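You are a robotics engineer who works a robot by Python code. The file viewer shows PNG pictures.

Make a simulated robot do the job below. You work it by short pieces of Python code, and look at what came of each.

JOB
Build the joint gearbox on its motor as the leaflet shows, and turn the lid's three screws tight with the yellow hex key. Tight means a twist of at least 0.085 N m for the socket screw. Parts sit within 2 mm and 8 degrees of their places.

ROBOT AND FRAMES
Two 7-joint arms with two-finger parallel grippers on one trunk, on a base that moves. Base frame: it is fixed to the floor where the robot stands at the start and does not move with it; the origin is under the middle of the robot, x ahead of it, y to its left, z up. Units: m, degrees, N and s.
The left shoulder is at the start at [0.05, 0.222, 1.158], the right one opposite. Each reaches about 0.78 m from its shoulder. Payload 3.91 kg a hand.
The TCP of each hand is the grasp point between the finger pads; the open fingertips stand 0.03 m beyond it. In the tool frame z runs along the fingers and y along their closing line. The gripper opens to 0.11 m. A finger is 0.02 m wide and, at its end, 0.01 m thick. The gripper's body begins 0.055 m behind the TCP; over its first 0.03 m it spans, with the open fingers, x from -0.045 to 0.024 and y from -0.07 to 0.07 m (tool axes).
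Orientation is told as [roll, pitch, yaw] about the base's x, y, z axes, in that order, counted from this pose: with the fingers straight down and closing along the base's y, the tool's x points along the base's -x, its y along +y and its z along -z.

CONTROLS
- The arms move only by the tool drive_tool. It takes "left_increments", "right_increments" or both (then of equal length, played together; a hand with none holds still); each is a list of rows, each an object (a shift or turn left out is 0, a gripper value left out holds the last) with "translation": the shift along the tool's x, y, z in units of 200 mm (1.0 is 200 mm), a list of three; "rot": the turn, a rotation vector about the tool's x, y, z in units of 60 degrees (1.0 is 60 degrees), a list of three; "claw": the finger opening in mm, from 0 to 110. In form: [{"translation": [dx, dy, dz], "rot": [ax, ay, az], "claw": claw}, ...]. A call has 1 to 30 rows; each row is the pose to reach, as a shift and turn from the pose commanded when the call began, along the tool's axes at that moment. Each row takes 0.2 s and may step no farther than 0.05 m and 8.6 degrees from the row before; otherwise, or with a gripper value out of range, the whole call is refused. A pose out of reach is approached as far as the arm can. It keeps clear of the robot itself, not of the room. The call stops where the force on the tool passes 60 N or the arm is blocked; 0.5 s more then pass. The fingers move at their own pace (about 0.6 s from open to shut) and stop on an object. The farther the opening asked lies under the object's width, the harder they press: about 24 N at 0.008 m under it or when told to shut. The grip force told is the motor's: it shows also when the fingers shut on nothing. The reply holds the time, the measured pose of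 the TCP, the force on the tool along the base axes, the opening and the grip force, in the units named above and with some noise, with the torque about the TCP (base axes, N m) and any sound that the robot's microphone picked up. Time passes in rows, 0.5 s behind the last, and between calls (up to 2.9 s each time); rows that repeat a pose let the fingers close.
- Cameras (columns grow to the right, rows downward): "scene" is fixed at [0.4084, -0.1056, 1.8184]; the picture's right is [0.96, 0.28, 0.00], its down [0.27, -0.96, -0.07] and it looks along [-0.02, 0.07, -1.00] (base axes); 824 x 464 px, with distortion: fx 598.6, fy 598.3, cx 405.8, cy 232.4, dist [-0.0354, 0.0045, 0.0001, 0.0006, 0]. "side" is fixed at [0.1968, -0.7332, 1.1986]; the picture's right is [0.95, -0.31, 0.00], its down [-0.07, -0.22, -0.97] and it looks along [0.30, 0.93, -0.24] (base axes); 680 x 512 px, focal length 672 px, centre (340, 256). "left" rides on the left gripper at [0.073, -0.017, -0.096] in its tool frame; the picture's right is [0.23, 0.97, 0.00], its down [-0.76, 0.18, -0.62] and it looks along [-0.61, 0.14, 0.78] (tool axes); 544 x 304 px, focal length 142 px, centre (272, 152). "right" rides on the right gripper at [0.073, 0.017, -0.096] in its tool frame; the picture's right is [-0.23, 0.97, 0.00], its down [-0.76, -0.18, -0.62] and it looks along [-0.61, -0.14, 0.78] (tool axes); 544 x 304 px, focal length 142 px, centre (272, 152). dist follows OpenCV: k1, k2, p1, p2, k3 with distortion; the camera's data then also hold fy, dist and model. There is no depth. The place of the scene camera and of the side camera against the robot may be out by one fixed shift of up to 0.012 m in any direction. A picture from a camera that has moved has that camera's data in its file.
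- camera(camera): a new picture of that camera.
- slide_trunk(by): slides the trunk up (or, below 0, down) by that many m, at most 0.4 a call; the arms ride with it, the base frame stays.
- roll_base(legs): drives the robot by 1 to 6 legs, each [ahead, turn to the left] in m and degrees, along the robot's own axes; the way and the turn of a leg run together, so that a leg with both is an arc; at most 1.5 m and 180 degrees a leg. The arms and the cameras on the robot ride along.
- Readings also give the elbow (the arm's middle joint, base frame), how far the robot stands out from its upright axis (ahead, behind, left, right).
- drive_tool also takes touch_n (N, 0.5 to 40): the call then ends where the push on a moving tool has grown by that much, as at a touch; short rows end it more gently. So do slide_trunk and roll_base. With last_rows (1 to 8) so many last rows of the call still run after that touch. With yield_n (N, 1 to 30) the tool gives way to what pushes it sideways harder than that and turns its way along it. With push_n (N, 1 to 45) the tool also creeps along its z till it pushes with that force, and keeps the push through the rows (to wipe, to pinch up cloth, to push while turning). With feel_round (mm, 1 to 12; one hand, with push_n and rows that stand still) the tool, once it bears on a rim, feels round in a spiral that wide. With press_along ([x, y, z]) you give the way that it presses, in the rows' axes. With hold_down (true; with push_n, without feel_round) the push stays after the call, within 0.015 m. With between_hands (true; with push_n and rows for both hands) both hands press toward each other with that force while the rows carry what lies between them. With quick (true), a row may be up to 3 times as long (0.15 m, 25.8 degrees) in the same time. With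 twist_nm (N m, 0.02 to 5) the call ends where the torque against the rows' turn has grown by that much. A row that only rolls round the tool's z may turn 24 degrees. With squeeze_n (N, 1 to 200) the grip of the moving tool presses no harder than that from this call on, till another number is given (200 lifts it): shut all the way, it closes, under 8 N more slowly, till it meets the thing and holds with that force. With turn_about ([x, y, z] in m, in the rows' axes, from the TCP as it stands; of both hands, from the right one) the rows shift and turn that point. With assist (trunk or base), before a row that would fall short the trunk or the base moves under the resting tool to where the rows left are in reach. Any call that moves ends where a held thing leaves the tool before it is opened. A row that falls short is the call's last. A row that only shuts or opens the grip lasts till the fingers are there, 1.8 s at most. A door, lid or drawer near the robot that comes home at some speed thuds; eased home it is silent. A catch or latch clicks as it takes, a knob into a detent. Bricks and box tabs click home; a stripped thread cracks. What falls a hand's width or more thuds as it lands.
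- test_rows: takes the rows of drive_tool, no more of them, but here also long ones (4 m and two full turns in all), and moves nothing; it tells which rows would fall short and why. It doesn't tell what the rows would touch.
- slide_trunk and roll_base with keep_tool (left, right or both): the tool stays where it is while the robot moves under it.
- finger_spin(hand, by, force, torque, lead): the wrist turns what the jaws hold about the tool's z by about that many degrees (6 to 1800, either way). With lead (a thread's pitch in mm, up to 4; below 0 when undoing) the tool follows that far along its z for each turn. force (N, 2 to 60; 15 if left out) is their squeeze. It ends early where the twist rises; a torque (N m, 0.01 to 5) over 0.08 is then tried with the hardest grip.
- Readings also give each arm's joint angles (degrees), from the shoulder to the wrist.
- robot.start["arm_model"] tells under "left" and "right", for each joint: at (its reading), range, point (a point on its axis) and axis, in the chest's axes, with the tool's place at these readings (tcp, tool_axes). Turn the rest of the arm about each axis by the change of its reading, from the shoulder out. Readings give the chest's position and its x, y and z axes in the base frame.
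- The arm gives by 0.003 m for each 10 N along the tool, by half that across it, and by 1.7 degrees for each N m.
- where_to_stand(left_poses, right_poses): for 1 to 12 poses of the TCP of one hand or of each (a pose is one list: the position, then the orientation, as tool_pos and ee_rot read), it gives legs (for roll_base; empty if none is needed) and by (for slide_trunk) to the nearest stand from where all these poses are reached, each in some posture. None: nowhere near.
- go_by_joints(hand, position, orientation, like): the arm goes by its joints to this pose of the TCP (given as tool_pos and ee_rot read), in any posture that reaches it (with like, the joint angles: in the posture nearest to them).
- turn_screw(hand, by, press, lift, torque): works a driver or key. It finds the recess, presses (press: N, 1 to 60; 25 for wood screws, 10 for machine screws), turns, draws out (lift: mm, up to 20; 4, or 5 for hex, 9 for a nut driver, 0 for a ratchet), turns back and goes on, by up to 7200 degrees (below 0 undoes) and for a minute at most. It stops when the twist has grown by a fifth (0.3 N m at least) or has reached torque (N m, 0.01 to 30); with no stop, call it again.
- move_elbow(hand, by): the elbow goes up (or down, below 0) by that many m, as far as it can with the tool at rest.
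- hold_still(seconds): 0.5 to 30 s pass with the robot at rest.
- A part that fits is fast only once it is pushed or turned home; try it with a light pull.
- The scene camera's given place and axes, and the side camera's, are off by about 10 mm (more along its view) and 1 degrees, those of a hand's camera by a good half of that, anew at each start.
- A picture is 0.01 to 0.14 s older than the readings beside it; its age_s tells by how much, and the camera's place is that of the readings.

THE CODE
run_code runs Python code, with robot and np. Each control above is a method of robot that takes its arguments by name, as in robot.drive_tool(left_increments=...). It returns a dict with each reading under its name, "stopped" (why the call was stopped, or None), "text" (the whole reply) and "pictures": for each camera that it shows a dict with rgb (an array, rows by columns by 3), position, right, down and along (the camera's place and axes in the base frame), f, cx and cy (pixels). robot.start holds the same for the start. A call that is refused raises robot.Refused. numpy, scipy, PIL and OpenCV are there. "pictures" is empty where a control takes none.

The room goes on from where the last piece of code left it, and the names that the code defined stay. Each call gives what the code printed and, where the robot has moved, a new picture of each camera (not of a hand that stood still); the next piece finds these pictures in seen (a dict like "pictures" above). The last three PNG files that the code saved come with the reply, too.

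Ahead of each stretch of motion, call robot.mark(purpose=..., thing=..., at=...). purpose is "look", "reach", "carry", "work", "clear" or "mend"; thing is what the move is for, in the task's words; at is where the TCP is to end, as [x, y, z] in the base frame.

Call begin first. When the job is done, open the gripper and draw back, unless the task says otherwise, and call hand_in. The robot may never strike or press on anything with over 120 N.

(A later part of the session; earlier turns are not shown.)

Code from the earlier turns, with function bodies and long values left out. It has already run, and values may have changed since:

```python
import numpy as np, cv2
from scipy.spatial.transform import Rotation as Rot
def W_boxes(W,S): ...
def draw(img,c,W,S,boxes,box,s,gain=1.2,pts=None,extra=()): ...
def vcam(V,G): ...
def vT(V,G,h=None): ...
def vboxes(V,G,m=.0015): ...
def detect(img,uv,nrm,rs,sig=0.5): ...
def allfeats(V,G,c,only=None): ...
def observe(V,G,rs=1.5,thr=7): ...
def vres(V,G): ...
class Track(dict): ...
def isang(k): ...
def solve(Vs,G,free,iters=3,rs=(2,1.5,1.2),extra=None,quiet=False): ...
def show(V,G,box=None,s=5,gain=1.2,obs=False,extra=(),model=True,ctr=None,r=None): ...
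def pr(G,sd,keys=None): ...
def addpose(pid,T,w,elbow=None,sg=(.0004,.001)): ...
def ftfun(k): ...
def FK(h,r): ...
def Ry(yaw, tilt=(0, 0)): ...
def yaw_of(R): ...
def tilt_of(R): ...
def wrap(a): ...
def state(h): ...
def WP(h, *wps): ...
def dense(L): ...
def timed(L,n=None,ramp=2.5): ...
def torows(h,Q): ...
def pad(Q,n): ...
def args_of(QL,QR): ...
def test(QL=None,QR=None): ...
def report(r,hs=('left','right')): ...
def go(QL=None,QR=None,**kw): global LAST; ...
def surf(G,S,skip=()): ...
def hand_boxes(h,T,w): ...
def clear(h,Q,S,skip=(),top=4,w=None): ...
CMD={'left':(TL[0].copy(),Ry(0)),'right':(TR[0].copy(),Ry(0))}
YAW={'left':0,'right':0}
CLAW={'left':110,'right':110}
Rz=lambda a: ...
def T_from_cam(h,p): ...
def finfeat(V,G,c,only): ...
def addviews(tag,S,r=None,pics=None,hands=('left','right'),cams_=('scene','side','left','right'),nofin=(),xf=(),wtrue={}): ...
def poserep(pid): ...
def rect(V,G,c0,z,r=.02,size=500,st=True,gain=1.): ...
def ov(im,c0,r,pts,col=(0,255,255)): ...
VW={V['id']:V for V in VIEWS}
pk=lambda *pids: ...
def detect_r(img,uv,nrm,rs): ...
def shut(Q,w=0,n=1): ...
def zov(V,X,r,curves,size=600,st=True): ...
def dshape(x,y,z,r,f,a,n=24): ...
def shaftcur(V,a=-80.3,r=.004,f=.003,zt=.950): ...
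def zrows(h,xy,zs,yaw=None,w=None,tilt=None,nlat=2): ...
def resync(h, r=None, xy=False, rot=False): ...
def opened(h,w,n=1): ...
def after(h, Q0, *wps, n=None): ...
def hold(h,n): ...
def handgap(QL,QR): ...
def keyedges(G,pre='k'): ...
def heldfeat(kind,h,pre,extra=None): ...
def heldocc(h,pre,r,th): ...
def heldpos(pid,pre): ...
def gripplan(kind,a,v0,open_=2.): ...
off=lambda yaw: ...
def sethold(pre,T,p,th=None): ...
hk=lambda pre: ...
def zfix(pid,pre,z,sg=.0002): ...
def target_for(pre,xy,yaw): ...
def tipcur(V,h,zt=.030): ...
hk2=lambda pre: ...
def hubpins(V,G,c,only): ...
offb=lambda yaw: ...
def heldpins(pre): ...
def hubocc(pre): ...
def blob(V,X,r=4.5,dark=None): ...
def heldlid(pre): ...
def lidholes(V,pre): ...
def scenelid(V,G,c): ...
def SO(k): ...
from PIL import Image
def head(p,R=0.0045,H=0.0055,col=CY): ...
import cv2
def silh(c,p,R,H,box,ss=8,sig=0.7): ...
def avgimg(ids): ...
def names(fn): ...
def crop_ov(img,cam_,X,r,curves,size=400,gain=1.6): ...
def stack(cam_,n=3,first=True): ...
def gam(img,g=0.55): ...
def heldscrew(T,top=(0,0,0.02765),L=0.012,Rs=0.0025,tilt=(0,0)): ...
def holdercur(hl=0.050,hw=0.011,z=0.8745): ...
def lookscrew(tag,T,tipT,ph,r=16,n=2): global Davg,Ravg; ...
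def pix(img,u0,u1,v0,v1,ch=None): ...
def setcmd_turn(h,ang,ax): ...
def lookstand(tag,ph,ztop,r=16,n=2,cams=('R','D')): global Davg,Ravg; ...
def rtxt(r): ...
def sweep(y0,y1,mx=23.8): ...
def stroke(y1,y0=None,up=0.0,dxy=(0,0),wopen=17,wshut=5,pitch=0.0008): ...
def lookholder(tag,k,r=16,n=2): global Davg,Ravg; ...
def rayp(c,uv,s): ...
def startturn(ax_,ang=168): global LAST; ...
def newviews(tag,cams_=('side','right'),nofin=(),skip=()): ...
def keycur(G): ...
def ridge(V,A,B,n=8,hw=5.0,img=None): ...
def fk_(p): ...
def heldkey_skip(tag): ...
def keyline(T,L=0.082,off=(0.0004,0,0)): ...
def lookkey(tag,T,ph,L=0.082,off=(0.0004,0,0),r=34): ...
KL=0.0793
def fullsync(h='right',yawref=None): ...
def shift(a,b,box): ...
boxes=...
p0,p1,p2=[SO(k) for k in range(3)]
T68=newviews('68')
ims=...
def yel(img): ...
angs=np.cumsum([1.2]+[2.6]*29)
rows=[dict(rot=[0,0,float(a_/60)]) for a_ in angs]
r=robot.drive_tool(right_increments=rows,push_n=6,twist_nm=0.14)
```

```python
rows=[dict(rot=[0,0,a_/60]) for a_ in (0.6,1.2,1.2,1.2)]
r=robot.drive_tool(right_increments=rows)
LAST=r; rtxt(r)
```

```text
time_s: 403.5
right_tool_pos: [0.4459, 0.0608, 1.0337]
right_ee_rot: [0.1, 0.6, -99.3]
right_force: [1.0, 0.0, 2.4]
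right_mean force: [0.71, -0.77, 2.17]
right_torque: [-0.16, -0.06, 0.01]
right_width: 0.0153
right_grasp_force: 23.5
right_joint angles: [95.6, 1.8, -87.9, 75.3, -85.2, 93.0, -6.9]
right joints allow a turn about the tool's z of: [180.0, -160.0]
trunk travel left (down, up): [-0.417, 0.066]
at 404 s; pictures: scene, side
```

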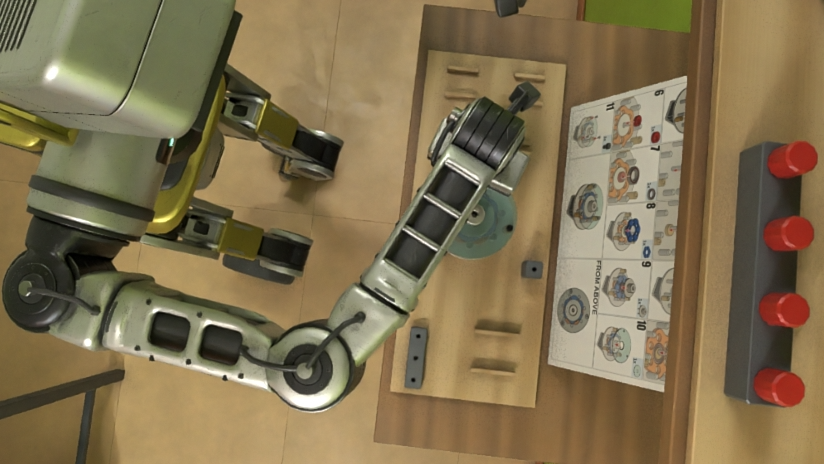

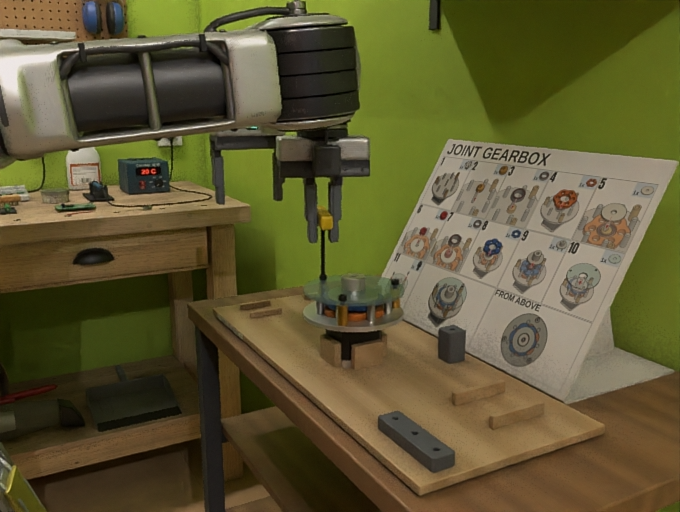

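```python
rows=[dict(rot=[0,0,a_/60]) for a_ in np.arange(1.2,25,1.2)]
r=robot.drive_tool(right_increments=rows,twist_nm=0.13)
LAST=r; rtxt(r)
```

```text
time_s: 408.1
right_tool_pos: [0.4462, 0.0608, 1.0337]
right_ee_rot: [-0.2, 0.6, -112.6]
right_force: [-1.1, 0.6, -0.1]
right_torque: [-0.07, 0.02, 0.04]
right_width: 0.0153
right_grasp_force: 24.1
right_joint angles: [95.8, 1.7, -88.1, 75.0, -84.7, 92.9, 6.2]
right joints allow a turn about the tool's z of: [170.0, -170.0]
trunk travel left (down, up): [-0.417, 0.066]
stopped in row 13 (right hand): the torque grew by the amount asked; the commanded pose is now the measured one
at 408 s; pictures: scene, right, side
```

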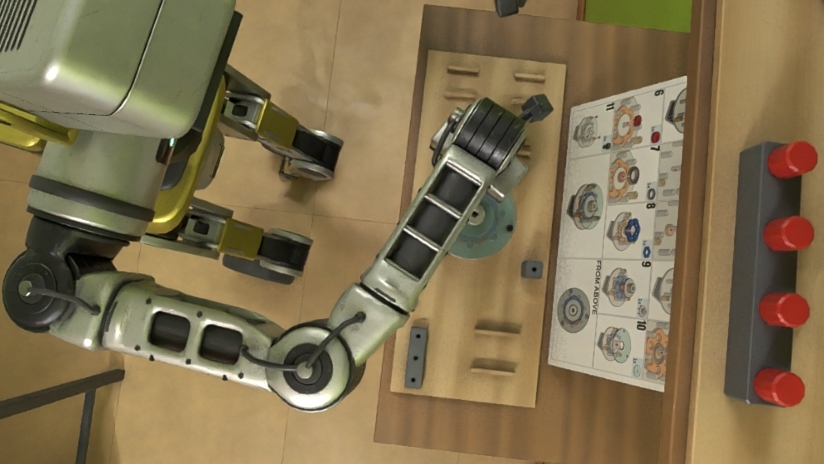

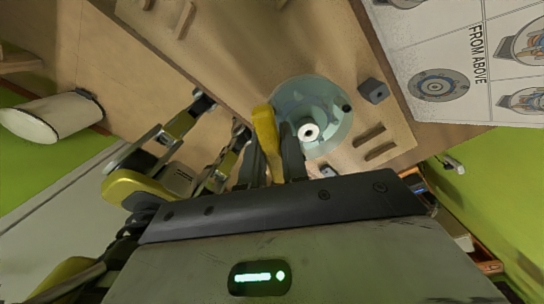

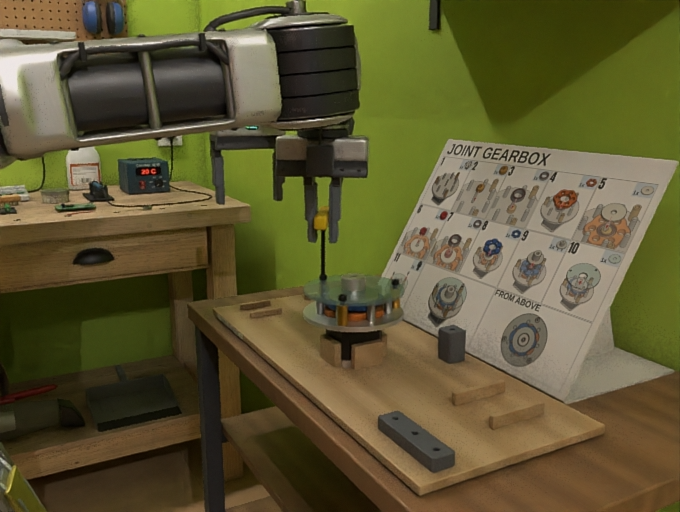

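```python
rows=[dict(rot=[0,0,a_/60]) for a_ in np.arange(1.4,37,1.4)]
r=robot.drive_tool(right_increments=rows,twist_nm=0.17)
LAST=r; rtxt(r)
```

```text
time_s: 411.8
right_tool_pos: [0.4461, 0.0605, 1.0337]
right_ee_rot: [-0.8, 0.8, -125.5]
right_force: [-1.2, -0.2, -0.1]
right_torque: [-0.19, -0.09, 0.11]
right_width: 0.0153
right_grasp_force: 23.4
right_joint angles: [95.8, 2.1, -88.2, 75.4, -84.4, 92.4, 19.1]
right joints allow a turn about the tool's z of: [150.0, -190.0]
trunk travel left (down, up): [-0.417, 0.066]
stopped in row 11 (right hand): the torque grew by the amount asked; the commanded pose is now the measured one
at 412 s; pictures: scene, right, side
```

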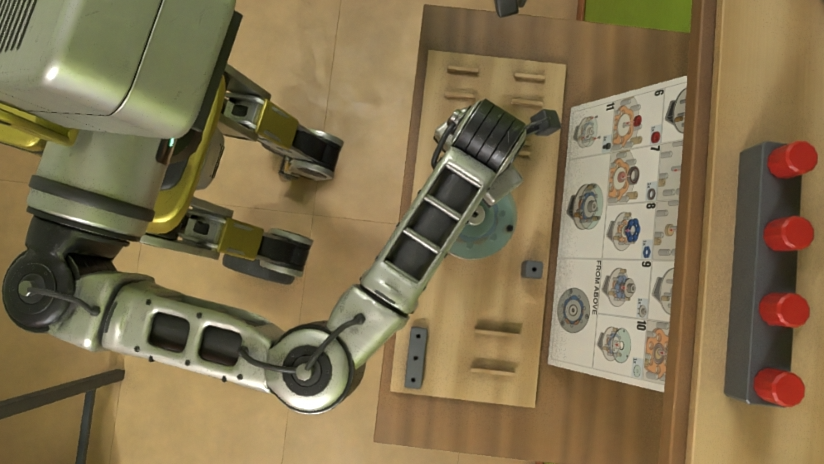

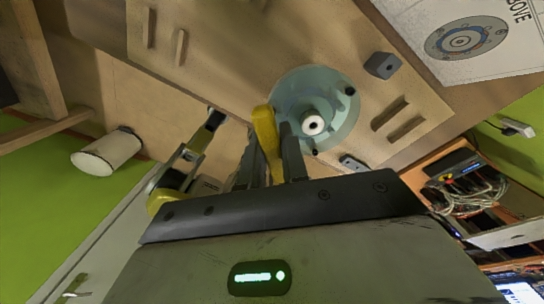

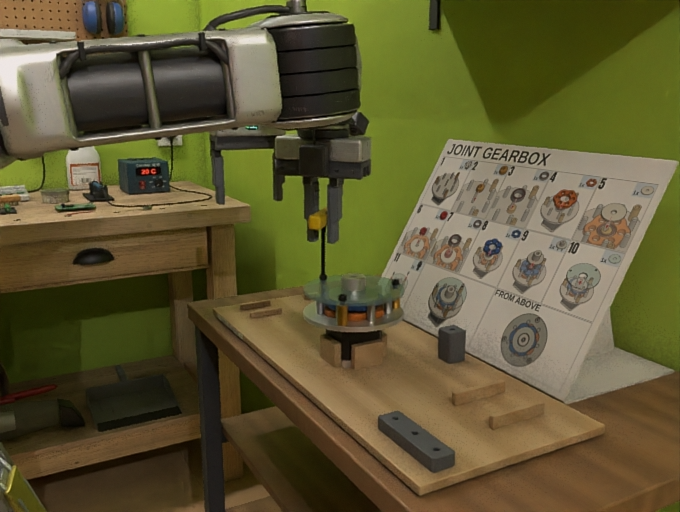

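```python
fullsync(yawref=-120); CLAW['right']=0.0
def ease_out(back=2.5,extra=(0,0),frac=0.9):
    global LAST
    t,R=CMD['right']; tl=np.array(state('right')[4:6])
    wv=np.radians(np.r_[-frac*tl+np.array(extra),back])
    rv=R.T@wv; up=R.T@np.array([0,0,1.0])
    rows=[dict(rot=[float(v) for v in np.degrees(rv)*f_/60]) for f_ in (0.5,1.0)]
    for d_ in (0.5,1.5,3,4.5,6,8):
        rows.append(dict(rot=[float(v) for v in np.degrees(rv)/60],translation=[float(v) for v in up*d_/200]))
    r=robot.drive_tool(right_increments=rows,turn_about=[0,0,KL],touch_n=5)
    LAST=r; rtxt(r)
    if r['stopped'] is None:
        R2=R@Rot.from_rotvec(rv).as_matrix(); tip=t+R@np.array([0,0,KL])+[0,0,0.008]
        CMD['right']=(tip-R2@np.array([0,0,KL]),R2); YAW['right']+=back
    return r
print(np.round(Rot.from_matrix(CMD['right'][1]@Ry(YAW['right']).T).as_rotvec(degrees=True),2), state('right')[4:6])
```

```text
sync [   0.4461    0.0605    1.0337 -125.4944    1.1158    0.1868    0.    ]
[ 1.12  0.19 -0.  ] [1.11575504 0.18676927]
at 412 s; pictures: none, as the robot has not moved
```

```python
robot.mark(purpose='clear',thing='yellow hex key, out of the far screw',at=[float(p1[0]),float(p1[1]),1.042])
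r=ease_out(back=2.0,extra=(0,-0.3))
```

```text
time_s: 413.6
right_tool_pos: [0.4455, 0.0613, 1.0339]
right_ee_rot: [0.0, 0.4, -123.1]
right_force: [0.1, 1.9, -2.1]
right_torque: [0.12, 0.01, 0.01]
right_width: 0.0153
right_grasp_force: 24.4
right_joint angles: [96.1, 1.7, -88.4, 75.4, -84.7, 92.7, 17.1]
right joints allow a turn about the tool's z of: [150.0, -190.0]
trunk travel left (down, up): [-0.416, 0.066]
stopped in row 7 (right hand): the force on the tool changed by as much as was asked; the commanded pose now lies on the row's line, as far along as the tool got
at 414 s; pictures: scene, side
```

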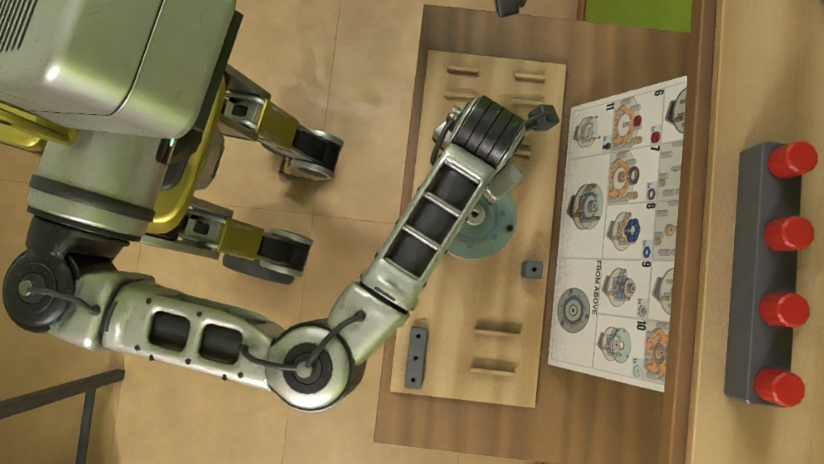

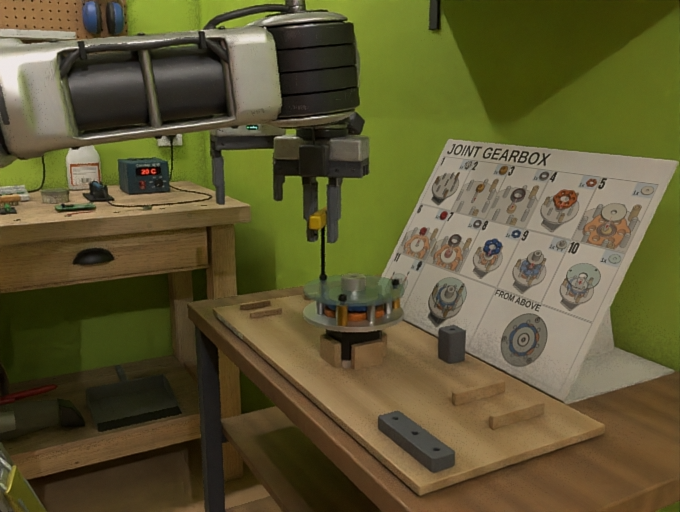

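```python
robot.mark(purpose='mend',thing='yellow hex key, stuck in the far screw',at=[float(p1[0]),float(p1[1]),1.042])
rows=[dict(rot=[0,0,-a_/60],translation=[0,0,-d_/200]) for a_,d_ in [(1,0.1),(2,0.3),(3,0.5),(4,0.7),(5,0.9)]]
r=robot.drive_tool(right_increments=rows,twist_nm=0.08)
LAST=r; rtxt(r)
```

```text
time_s: 415.1
right_tool_pos: [0.4454, 0.0629, 1.0359]
right_ee_rot: [0.3, 0.0, -118.4]
right_force: [0.1, -0.4, 1.0]
right_torque: [0.03, -0.06, -0.01]
right_width: 0.0153
right_grasp_force: 23.9
right_joint angles: [96.3, 1.1, -88.3, 74.7, -84.5, 93.5, 12.1]
right joints allow a turn about the tool's z of: [160.0, -180.0]
trunk travel left (down, up): [-0.416, 0.066]
at 415 s; pictures: scene, right, side
```

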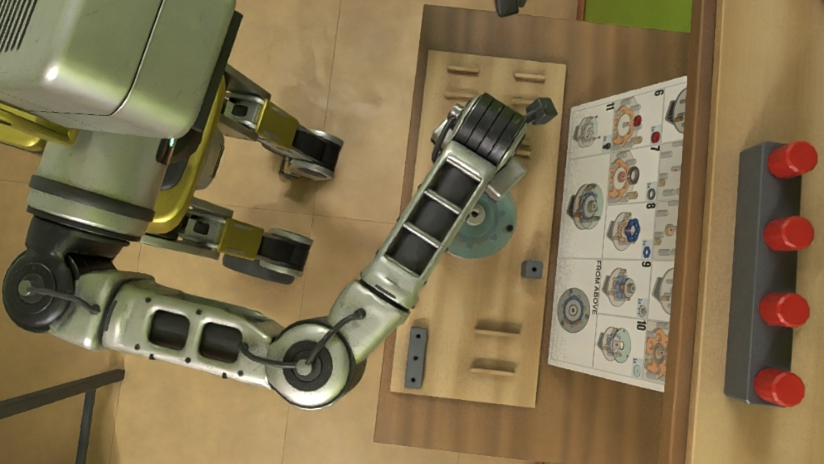

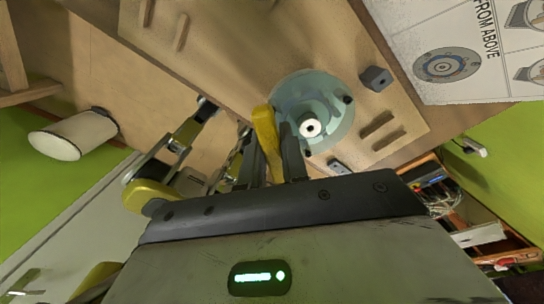

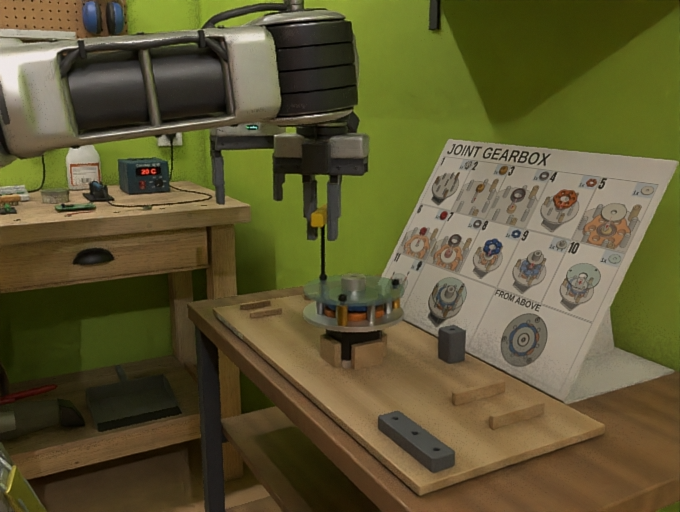

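```python
robot.mark(purpose='carry',thing='yellow hex key',at=[float(p2[0]),float(p2[1]),1.044])
rows=[dict(translation=[0,0,-d_/200]) for d_ in (1.5,3.5,6.5)]
r=robot.drive_tool(right_increments=rows,touch_n=5)
LAST=r; rtxt(r)
if r['stopped'] is None and abs(r['right_force'][2])<3:
    fullsync(yawref=-118); CLAW['right']=0.0
    s0=state('right')
    tx,ty=p2+[0.0000,0.0003]+[-0.0002,-0.0018]
    Q=timed(WP('right',dict(z=1.055,yaw=s0[3]+3,r=0.008),dict(p=(tx,ty,1.055),yaw=-84,tilt=(0,0),r=0.012),dict(z=1.0455,yaw=-80)),9)
    print(np.round(Q,4))
    r=go(None,Q)
```

```text
time_s: 416.0
right_tool_pos: [0.4468, 0.0619, 1.0433]
right_ee_rot: [0.2, -0.1, -118.4]
right_force: [0.6, 0.0, 0.1]
right_torque: [0.01, -0.01, 0.02]
right_width: 0.0153
right_grasp_force: 24.2
right_joint angles: [96.9, 1.0, -87.9, 74.1, -84.1, 94.1, 11.8]
right joints allow a turn about the tool's z of: [160.0, -180.0]
trunk travel left (down, up): [-0.416, 0.066]
sync [   0.4468    0.0619    1.0433 -118.3998   -0.1831   -0.1284    0.    ]
[[   0.4468    0.0619    1.048  -117.1946   -0.183    -0.1283    0.    ]
 [   0.4465    0.0564    1.0548 -113.6264   -0.1724   -0.1209    0.    ]
 [   0.4456    0.0396    1.055  -108.0023   -0.14     -0.0981    0.    ]
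 [   0.4447    0.0218    1.055  -102.0947   -0.1055   -0.074     0.    ]
 [   0.4437    0.004     1.055   -96.187    -0.0711   -0.0498    0.    ]
 [   0.4428   -0.0137    1.055   -90.2794   -0.0366   -0.0257    0.    ]
 [   0.442    -0.0287    1.0535  -84.6789   -0.0077   -0.0054    0.    ]
 [   0.4418   -0.0325    1.0481  -81.1579   -0.0003   -0.0002    0.    ]
 [   0.4418   -0.0326    1.0455  -80.        0.        0.        0.    ]]
t 418.1 stopped: None
right pos [ 0.4411 -0.033   1.0466] rpy [0.0, 0.2, -80.0] F [0.4, 0.9, 0.0] M [0.02, -0.04, -0.03] w 0.0153 g 23.7 | meas-cmd [-0.7 -0.4  1.1] [ 0.2   0.03 -0.  ] fk-cmd [-0.5 -0.5  0.1] q [95.6, 19.1, -85.7, 91.2, -84.4, 95.9, -27.3]
  > right joints allow a turn about the tool's z of: [200.0, -140.0]
at 418 s; pictures: scene, right, side
```

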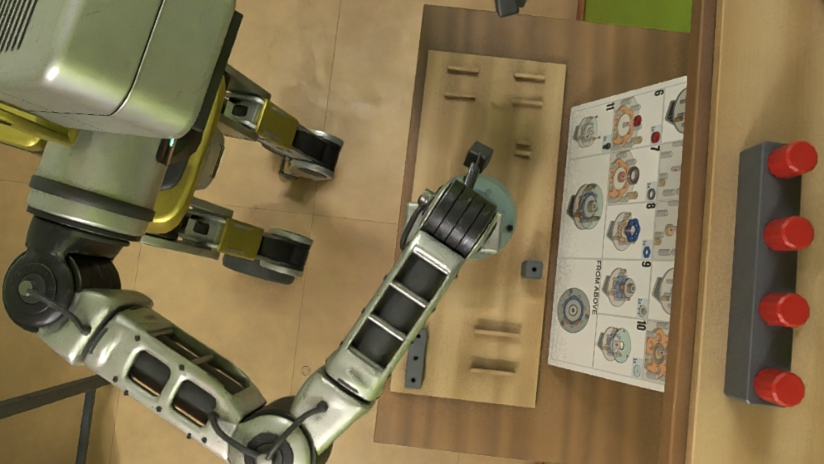

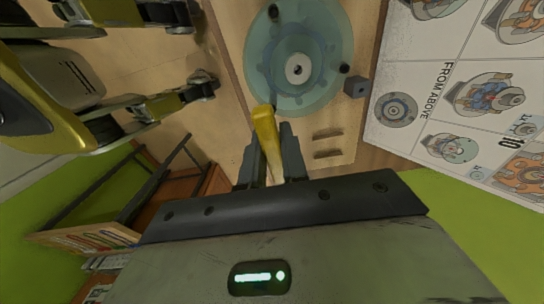

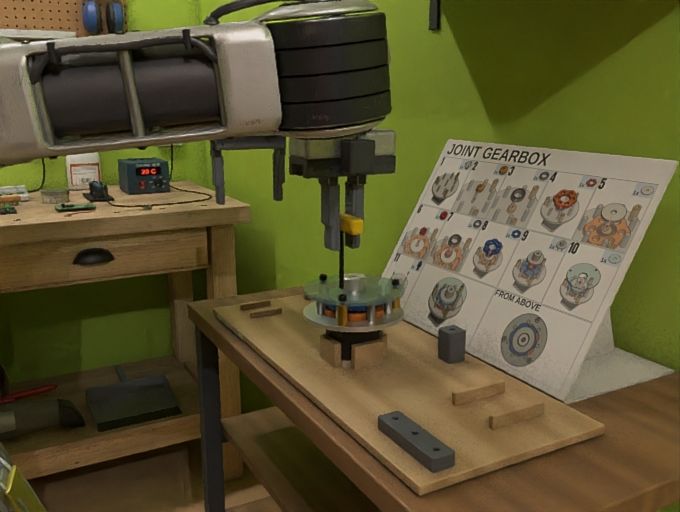

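```python
T69=newviews('69')
Davg=stack('side',1)
lookkey('69',T69,p2,L=KL)
pix(Davg,335,351,282,304,1)
print({k:tuple(shift(VW['D66']['img'],VW['D69']['img'],bx)) for k,bx in boxes.items() if k in ('holder','cradle','block')})
```

```text
r69 vis [ 441.4  -31.5 1046.1] yaw -79.93 tilt [0.6  0.21] |read [-0.3 -1.5  0.5] [-0.4  -0.18 -0.07] |cam [ 0.4 -0.6  0.5] [-0.37 -0.16 -0.28] |fk [-0.1 -1.7 -0.5] [-0.46 -0.09 -0.17] |cmd [ 0.4 -1.1 -0.6] [-0.6  -0.21 -0.07]
1.0084 du -0.25 w 4.3 | 1.0041 du -0.35 w 4.3 | 0.9998 du -0.25 w 4.5 | 0.9955 du -0.15 w 4.3 | 0.9913 du -0.4 w 4.2 | 0.987 du -0.3 w 4.6 | 0.9827 du -0.25 w 4.5 | 0.9784 du 0.0 w 4.6 | 0.9741 du -0.25 w 4.3 | 0.9698 du -0.2 w 4.6 | 
tip [441.07 -30.3  966.83] tip-screw [-0.92  0.85  8.33] px [341.19 288.11] screw px [342.18 295.12]
    335 336 337 338 339 340 341 342 343 344 345 346 347 348 349 350
282  94  98 101 101  50  13  12  19  40  74  75  75  74  74  75  80
283  92  96  99 100  46  11  13  18  37  76  76  76  76  77  77  81
284  93  96 101 104  48  12  16  19  33  76  77  77  77  77  78  81
285  94  96 101  98  42   9  13  17  34  78  78  77  77  78  79  82
286  92  96  96  88  34   6  13  17  35  77  77  76  78  78  78  82
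287  95 105 102  93  49  21  10  17  46  77  77  76  77  78  80  83
288 102 103 101 100  87  63  35  29  53  71  75  75  76  78  79  81
289 100 100  99  98  96  94  77  69  77  73  78  75  76  77  80  81
290 100  99  98  96  94  95  89  84  82  76  76  73  77  75  78  79
291 100 101 100  97  96  96  93  86  81  79  78  76  74  70  67  68
292 100  98  98  97  96  97  96  89  81  80  76  75  75  73  73  72
293  98  96  97  98  98  96  90  85  75  75  75  73  73  73  74  74
294  96  95  95  90  80  58  41  42  39  48  61  70  75  74  75  78
295  96  93  88  71  48  25  12  18  22  30  41  53  76  78  80  84
296  95  91  82  65  28  15  24  34  32  22  26  51  81  82  82  89
297  98  94  85  62  24  15  22  29  27  19  20  48  82  85  84  92
298 102  99  89  52  19  16  18  20  21  16  19  49  84  86  85  91
299 103 104  94  54  19  12  15  16  17  14  19  43  83  87  89  94
300  95 102 100  75  40  20  17  18  17  20  32  55  81  84  86  90
301  79  86  90  83  72  50  44  46  40  40  55  73  81  82  80  81
302  75  82  84  84  81  60  54  58  53  62  79  84  83  84  81  80
303  76  85  89  87  77  56  46  47  50  62  75  73  69  72  72  73
{'holder': (np.float32(0.13), np.float32(0.1)), 'block': (np.float32(-0.05), np.float32(0.07)), 'cradle': (np.float32(-0.05), np.float32(0.03))}
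at 418 s; pictures: a.png
```

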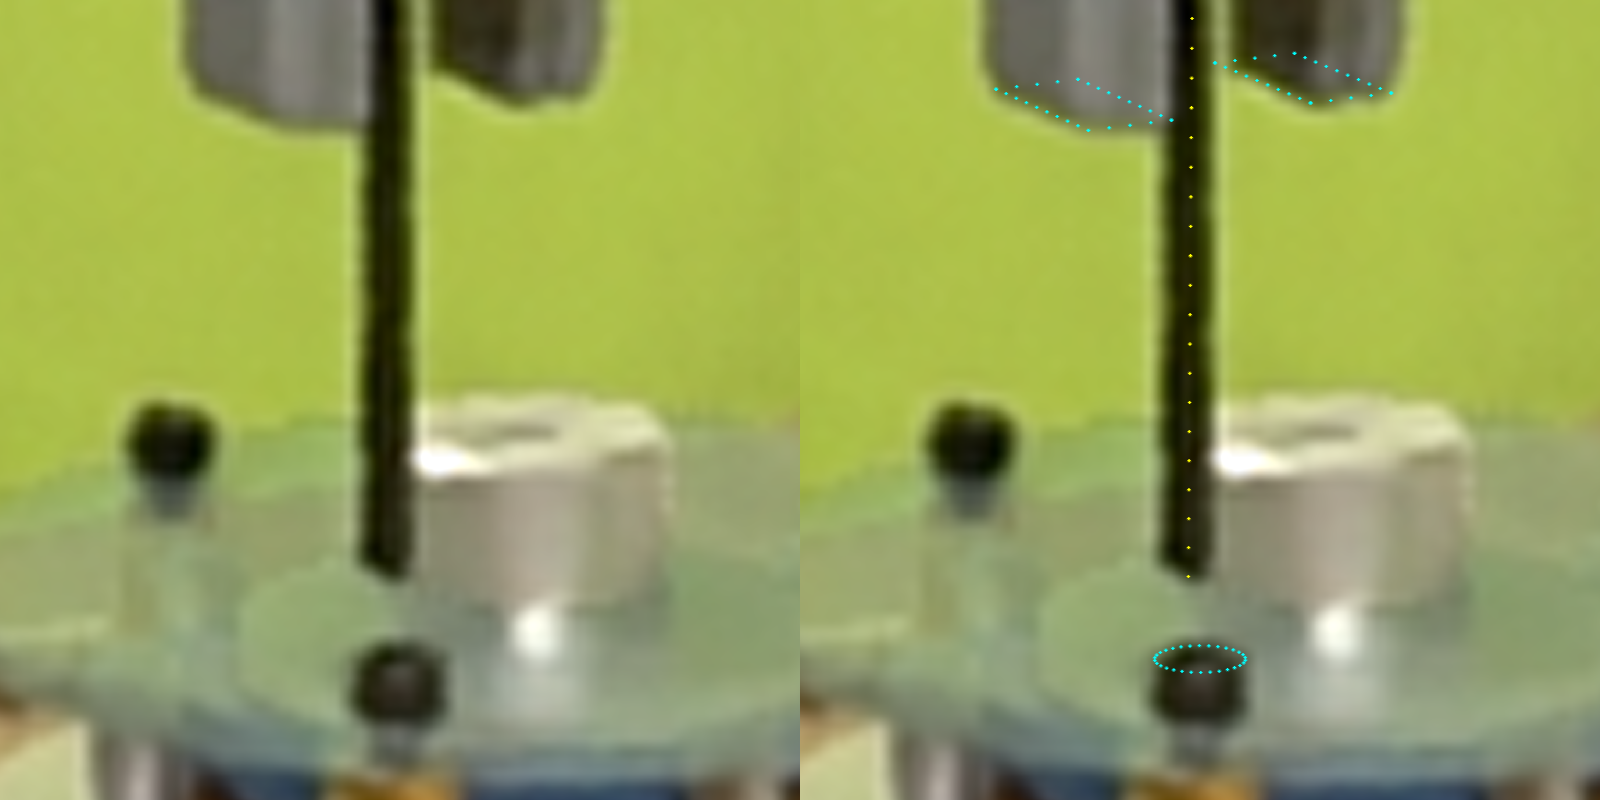

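```python
tg=CMD['right'][0]+[0.0009,-0.0003,-0.003]
Q=zrows('right',tg[:2],[tg[2]+0.0015,tg[2]])
r=go(None,Q,touch_n=5)
robot.mark(purpose='work',thing='near lid screw, with the yellow hex key',at=[float(p2[0]),float(p2[1]),1.035])
r=robot.turn_screw(hand='right',by=720,press=10,lift=5,torque=0.16)
LAST=r; rtxt(r)
```

```text
t 418.8 stopped: None
right pos [ 0.4409 -0.034   1.0442] rpy [0.0, 0.2, -80.1] F [0.4, 0.3, -0.4] M [-0.01, 0.01, 0.01] w 0.0153 g 24.2 | meas-cmd [-1.8 -1.1  1.7] [ 0.2   0.03 -0.1 ] fk-cmd [-0.7 -1.3  0.1] q [95.3, 19.3, -85.9, 91.3, -84.7, 95.6, -27.3]
  > right joints allow a turn about the tool's z of: [200.0, -140.0]
time_s: 472.9
right_tool_pos: [0.4402, -0.0306, 1.0348]
right_ee_rot: [0.0, -0.2, 158.5]
right_force: [0.2, 0.5, -1.0]
right_torque: [0.0, 0.0, 0.05]
right_width: 0.0153
right_grasp_force: 24.0
right_joint angles: [93.6, 18.8, -85.2, 91.3, -86.2, 95.9, 94.3]
trunk travel left (down, up): [-0.417, 0.066]
turned: 80.0
stopped: the twist has grown
at 473 s; pictures: scene, right, side
```

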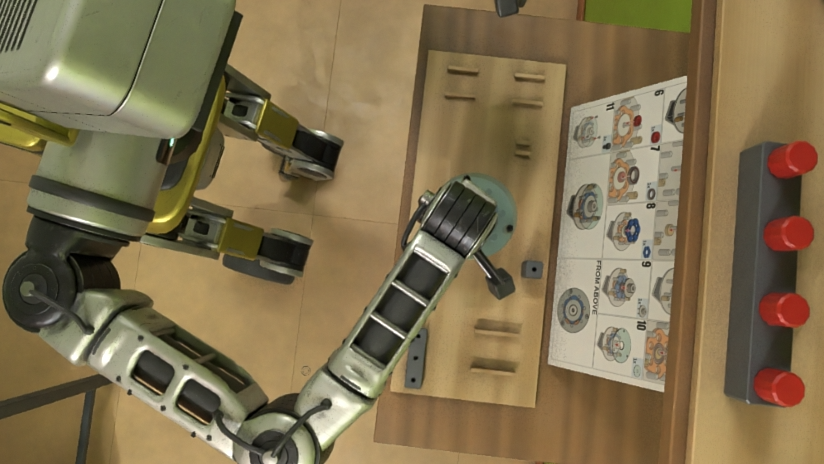

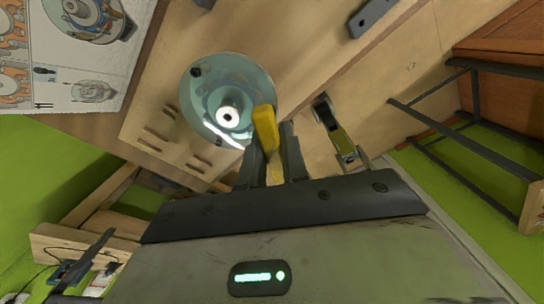

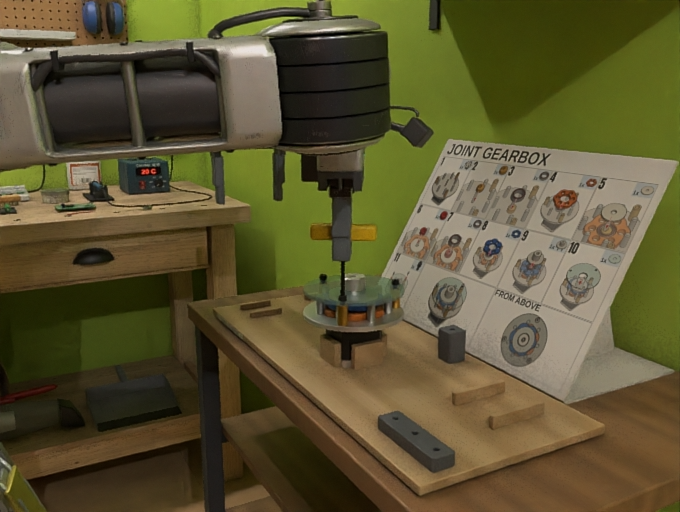

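```python
rows=[dict(rot=[0,0,a_/60]) for a_ in np.arange(1.3,39,1.3)]
r=robot.drive_tool(right_increments=rows,twist_nm=0.14)
LAST=r; rtxt(r)
```

```text
time_s: 476.6
right_tool_pos: [0.4399, -0.0304, 1.0348]
right_ee_rot: [0.0, 0.0, 147.1]
right_force: [-0.3, 0.5, 0.7]
right_torque: [0.01, -0.03, 0.05]
right_width: 0.0153
right_grasp_force: 24.1
right_joint angles: [93.7, 18.9, -85.4, 91.6, -86.3, 95.6, 105.8]
right joints allow a turn about the tool's z of: [70.0, -270.0]
trunk travel left (down, up): [-0.417, 0.066]
stopped in row 10 (right hand): the torque grew by the amount asked; the commanded pose is now the measured one
at 477 s; pictures: scene, right, side
```

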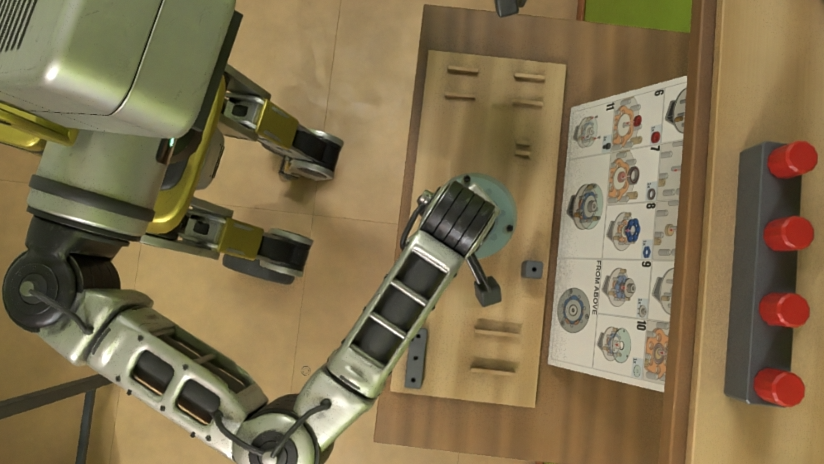

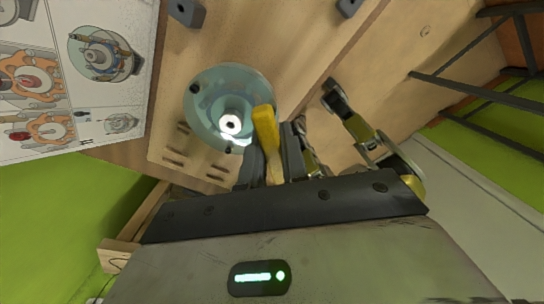

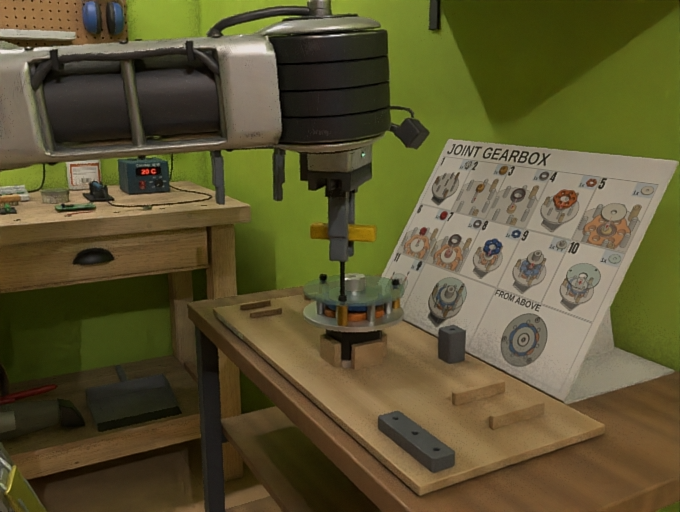

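```python
robot.mark(purpose='clear',thing='yellow hex key, out of the near screw',at=[float(p2[0]),float(p2[1]),1.043])
rows=[dict(rot=[0,0,-a_/60],translation=[0,0,-d_/200]) for a_,d_ in [(1,0),(2.2,0),(3.4,0.2),(4.6,0.5),(5.8,0.9),(6.5,1.3)]]
r=robot.drive_tool(right_increments=rows,twist_nm=0.11)
LAST=r; rtxt(r)
if r['stopped'] is None and r['right_force'][2]>-2.5:
    rows=[dict(translation=[0,0,-d_/200]) for d_ in (1.5,3.5,6.5)]
    r=robot.drive_tool(right_increments=rows,touch_n=5)
    LAST=r; rtxt(r)
```

```text
time_s: 478.0
right_tool_pos: [0.441, -0.0326, 1.0374]
right_ee_rot: [-0.1, -0.4, 153.6]
right_force: [-0.7, 0.6, -0.8]
right_torque: [0.1, 0.0, -0.01]
right_width: 0.0153
right_grasp_force: 24.2
right_joint angles: [93.6, 19.1, -85.1, 91.4, -86.1, 95.7, 99.1]
right joints allow a turn about the tool's z of: [70.0, -270.0]
trunk travel left (down, up): [-0.417, 0.066]
time_s: 479.0
right_tool_pos: [0.4405, -0.0339, 1.0414]
right_ee_rot: [-0.2, -0.2, 153.7]
right_force: [0.6, -0.4, -0.3]
right_torque: [0.02, 0.0, -0.02]
right_width: 0.0153
right_grasp_force: 24.7
right_joint angles: [94.2, 19.0, -84.8, 91.3, -85.7, 96.4, 99.0]
right joints allow a turn about the tool's z of: [70.0, -270.0]
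trunk travel left (down, up): [-0.417, 0.066]
at 479 s; pictures: scene, right, side
```

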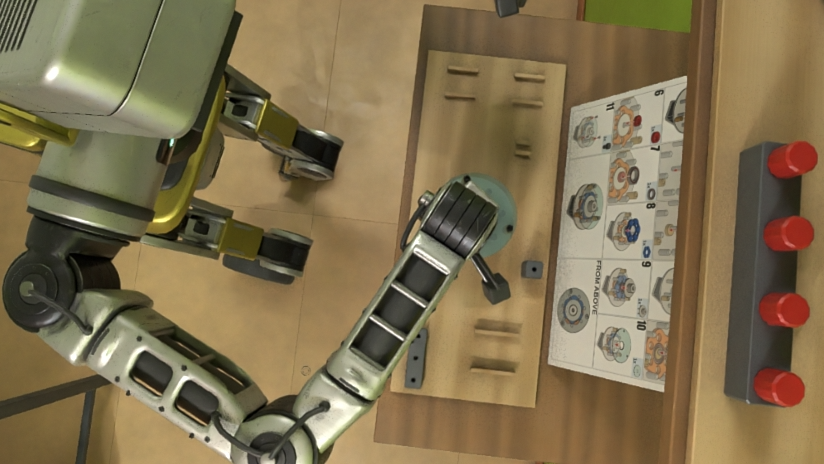

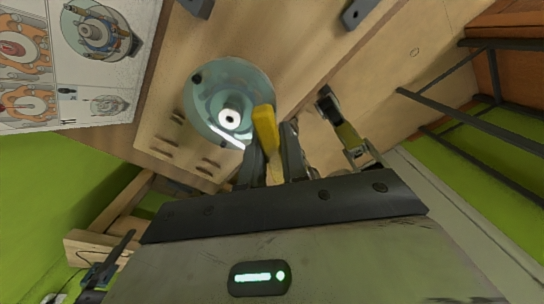

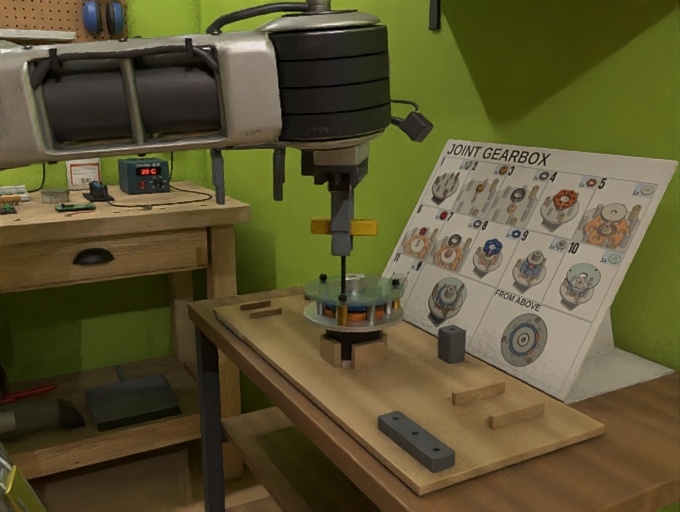

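```python
fullsync(yawref=-206); CLAW['right']=0.0
s0=state('right')
robot.mark(purpose='carry',thing='yellow hex key',at=[float(p0[0]),float(p0[1]),1.044])
tx,ty=p0+[0.0000,0.0002]+[-0.0002,-0.0022]
Q=timed(WP('right',dict(z=1.056,yaw=s0[3]+8,r=0.008),dict(p=(tx,ty,1.056),yaw=-98,tilt=(0,0),r=0.012),dict(z=1.0445,yaw=-90)))
print(len(Q)); print(np.round(Q[[0,1,2,-3,-2,-1]],4)); print(test(None,Q)['text'])
r=go(None,Q)
```

```text
sync [   0.4405   -0.0339    1.0414 -206.3003    0.2679    0.0907    0.    ]
18
[[   0.4405   -0.0339    1.0442 -204.7697    0.2679    0.0907    0.    ]
 [   0.4409   -0.0337    1.0515 -200.2377    0.2665    0.0902    0.    ]
 [   0.4451   -0.0316    1.0557 -193.0946    0.2536    0.0858    0.    ]
 [   0.5255    0.0093    1.0512  -95.9426    0.0034    0.0012    0.    ]
 [   0.5266    0.0098    1.0466  -91.4706    0.0001    0.        0.    ]
 [   0.5266    0.0098    1.0445  -90.        0.        0.        0.    ]]
every row is in reach
every row is in reach
t 482.8 stopped: None
right pos [0.5258 0.0126 1.0458] rpy [0.0, -0.1, -90.0] F [-0.3, -0.2, 0.2] M [0.01, 0.0, 0.02] w 0.0153 g 24.1 | meas-cmd [-0.8  2.8  1.3] [-0.1 -0.  -0. ] fk-cmd [0.4 3.4 1. ] q [94.5, 1.4, -84.5, 56.3, -89.3, 97.3, -34.7]
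  > right joints allow a turn about the tool's z of: [200.0, -130.0]
at 483 s; pictures: scene, right, side
```

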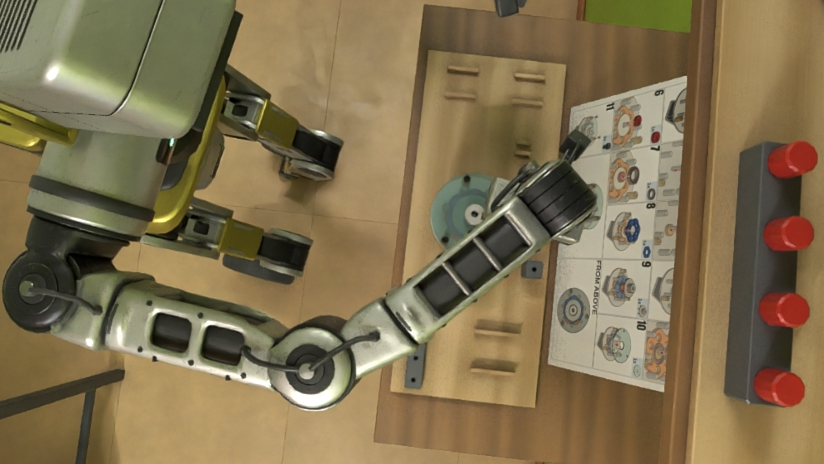

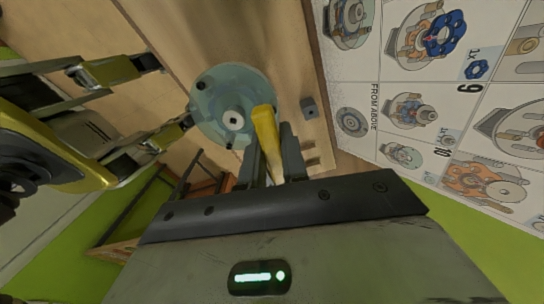

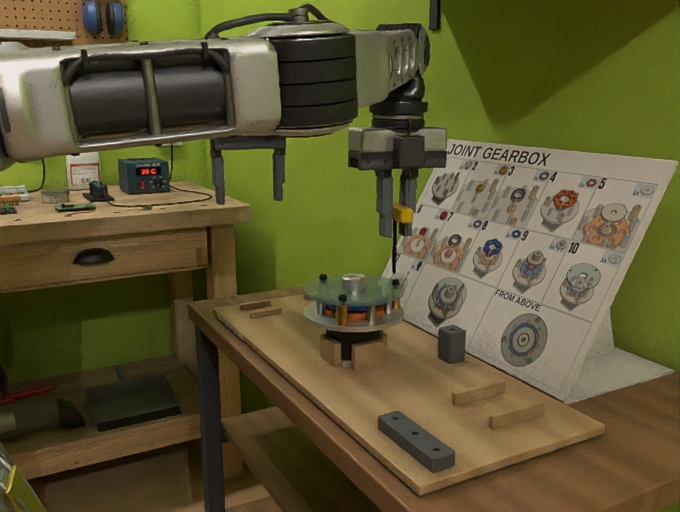

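```python
T70=newviews('70')
Davg=stack('side',1)
lookkey('70',T70,p0,L=KL)
pix(Davg,388,403,268,287,1)
print({k:tuple(shift(VW['D66']['img'],VW['D70']['img'],bx)) for k,bx in boxes.items() if k in ('holder','cradle','block')})
print(yel(VW['R70']['img']))
```

```text
r70 vis [ 526.1   14.8 1045.7] yaw -90.13 tilt [0.03 0.12] |read [-0.3 -2.2  0.1] [-0.13 -0.12  0.13] |cam [ 0.2 -2.3  0.4] [-0.06  0.01 -0.06] |fk [ 0.9 -1.6 -0.2] [-0.11  0.01 -0.01] |cmd [ 0.5 -4.9 -1.2] [-0.03 -0.12  0.13]
1.008 du 0.7 w 4.0 | 1.0037 du 0.6 w 3.8 | 0.9994 du 0.3 w 3.8 | 0.9951 du 0.15 w 4.3 | 0.9908 du 0.35 w 4.7 | 0.9865 du 0.05 w 3.9 | 0.9822 du 0.25 w 4.5 | 0.9779 du 0.05 w 3.7 | 0.9736 du 0.1 w 3.6 | 0.9693 du 0.2 w 3.4 | 
tip [525.97  15.2  966.36] tip-screw [-0.85  3.37  7.86] px [393.29 272.63] screw px [394.85 279.25]
    388 389 390 391 392 393 394 395 396 397 398 399 400 401 402
268 146 149 161 160  60   3   8  59 157 149 146 143 141 142 142
269 141 151 159 157  64   7   6  59 162 150 144 142 141 142 141
270 142 151 160 164  80  16   2  59 162 150 143 143 142 143 142
271 147 151 154 152  73  13   0  58 161 149 143 143 142 142 142
272 152 153 154 159 108  35  16  67 149 144 143 142 140 142 143
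273 150 152 153 163 144  68  73 121 141 128 128 127 126 132 139
274 151 152 152 157 132  91 121 131 124 128 127 130 128 120 121
275 150 152 153 150 123 116 133 132 129 131 130 133 133 129 128
276 152 153 149 129 119 132 135 131 129 131 131 131 131 129 130
277 152 151 129  97 121 138 131 119 117 127 128 128 127 123 127
278 124 136 109  85 123 133 116 102 107 105 104 111 110 106 120
279 117  99  86  79  75  77  55  50  68  55  66  93  99  99 120
280 118  95  97  95  52  35  15  14  26  28  42  87 106 101 114
281 105 101 102  85  43  18  12  16  19  17  32  85 105 104 104
282 101 101  98  73  33  13  13  17  21  17  29  77 103 108 102
283  97 101  99  77  34  10  10  17  19  16  24  63 104 111  93
284  95  99 100  86  46  18  13  18  21  28  42  62  81  91  86
285  98 100  93  90  71  45  35  40  44  61  72  73  81  84  82
286 103 102  88  88  77  52  45  50  57  73  82  78  86  84  86
{'holder': (np.float32(0.07), np.float32(0.08)), 'block': (np.float32(-0.0), np.float32(0.05)), 'cradle': (np.float32(-0.0), np.float32(-0.02))}
(np.int64(104), np.float64(262.86), np.float64(114.94))
at 483 s; pictures: a.png
```

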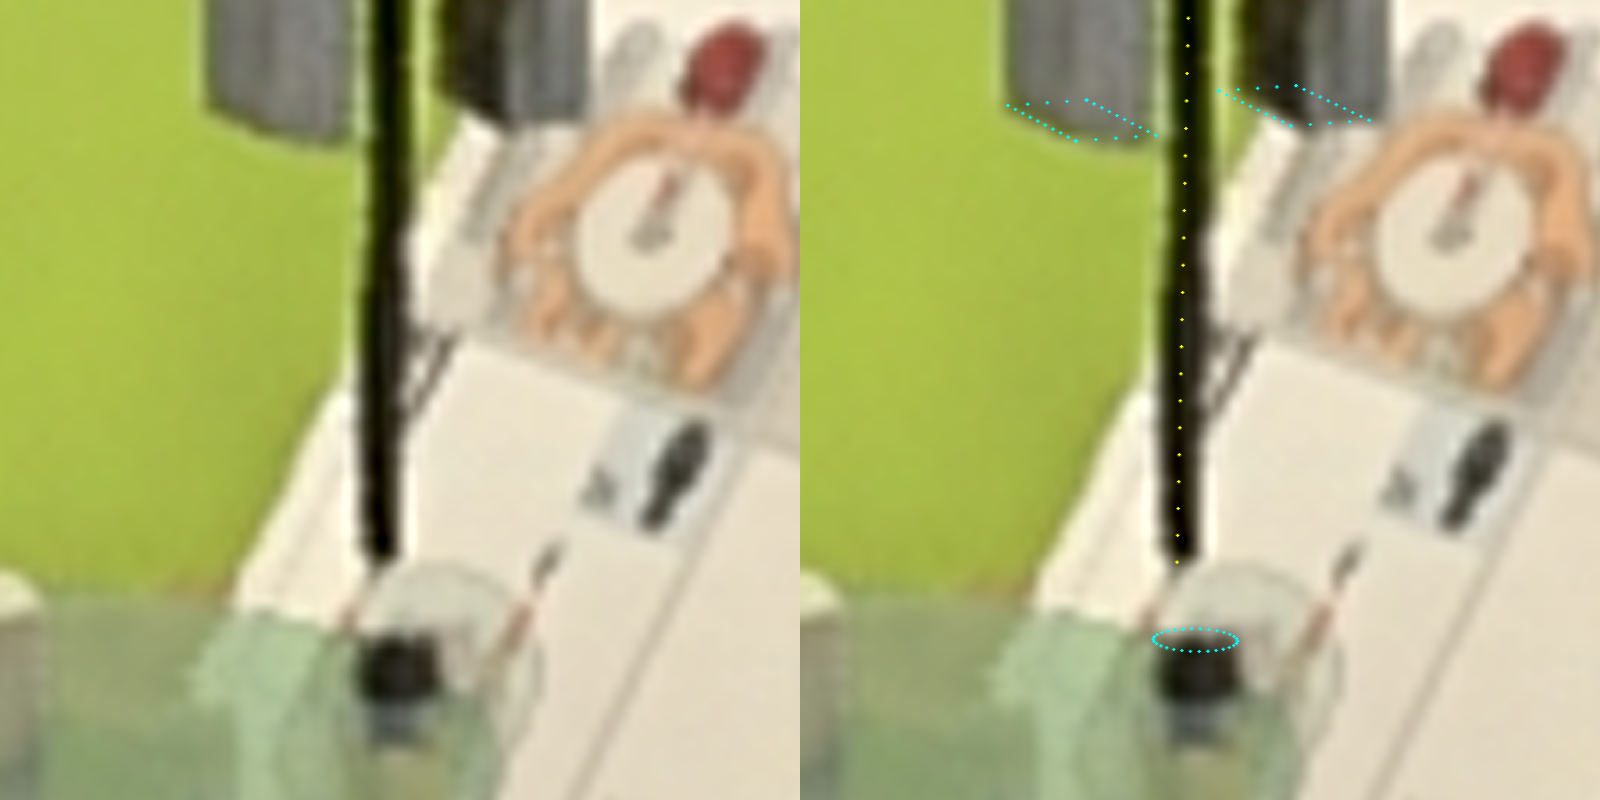

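```python
tg=CMD['right'][0]+[0.0006,-0.0027,-0.0022]
Q=zrows('right',tg[:2],[tg[2]+0.0014,tg[2]+0.0005,tg[2]])
r=go(None,Q,touch_n=5)
```

```text
t 483.7 stopped: None
right pos [0.5276 0.0088 1.0449] rpy [0.0, -0.1, -90.3] F [0.3, -0.2, 0.1] M [-0.02, -0.01, 0.0] w 0.0153 g 24.3 | meas-cmd [0.4 1.7 2.6] [-0.1  0.  -0.3] fk-cmd [0.8 2.1 1.3] q [94.3, 2.0, -84.6, 56.7, -89.4, 97.2, -34.8]
  > right joints allow a turn about the tool's z of: [200.0, -130.0]
at 484 s; pictures: scene, right, side
```

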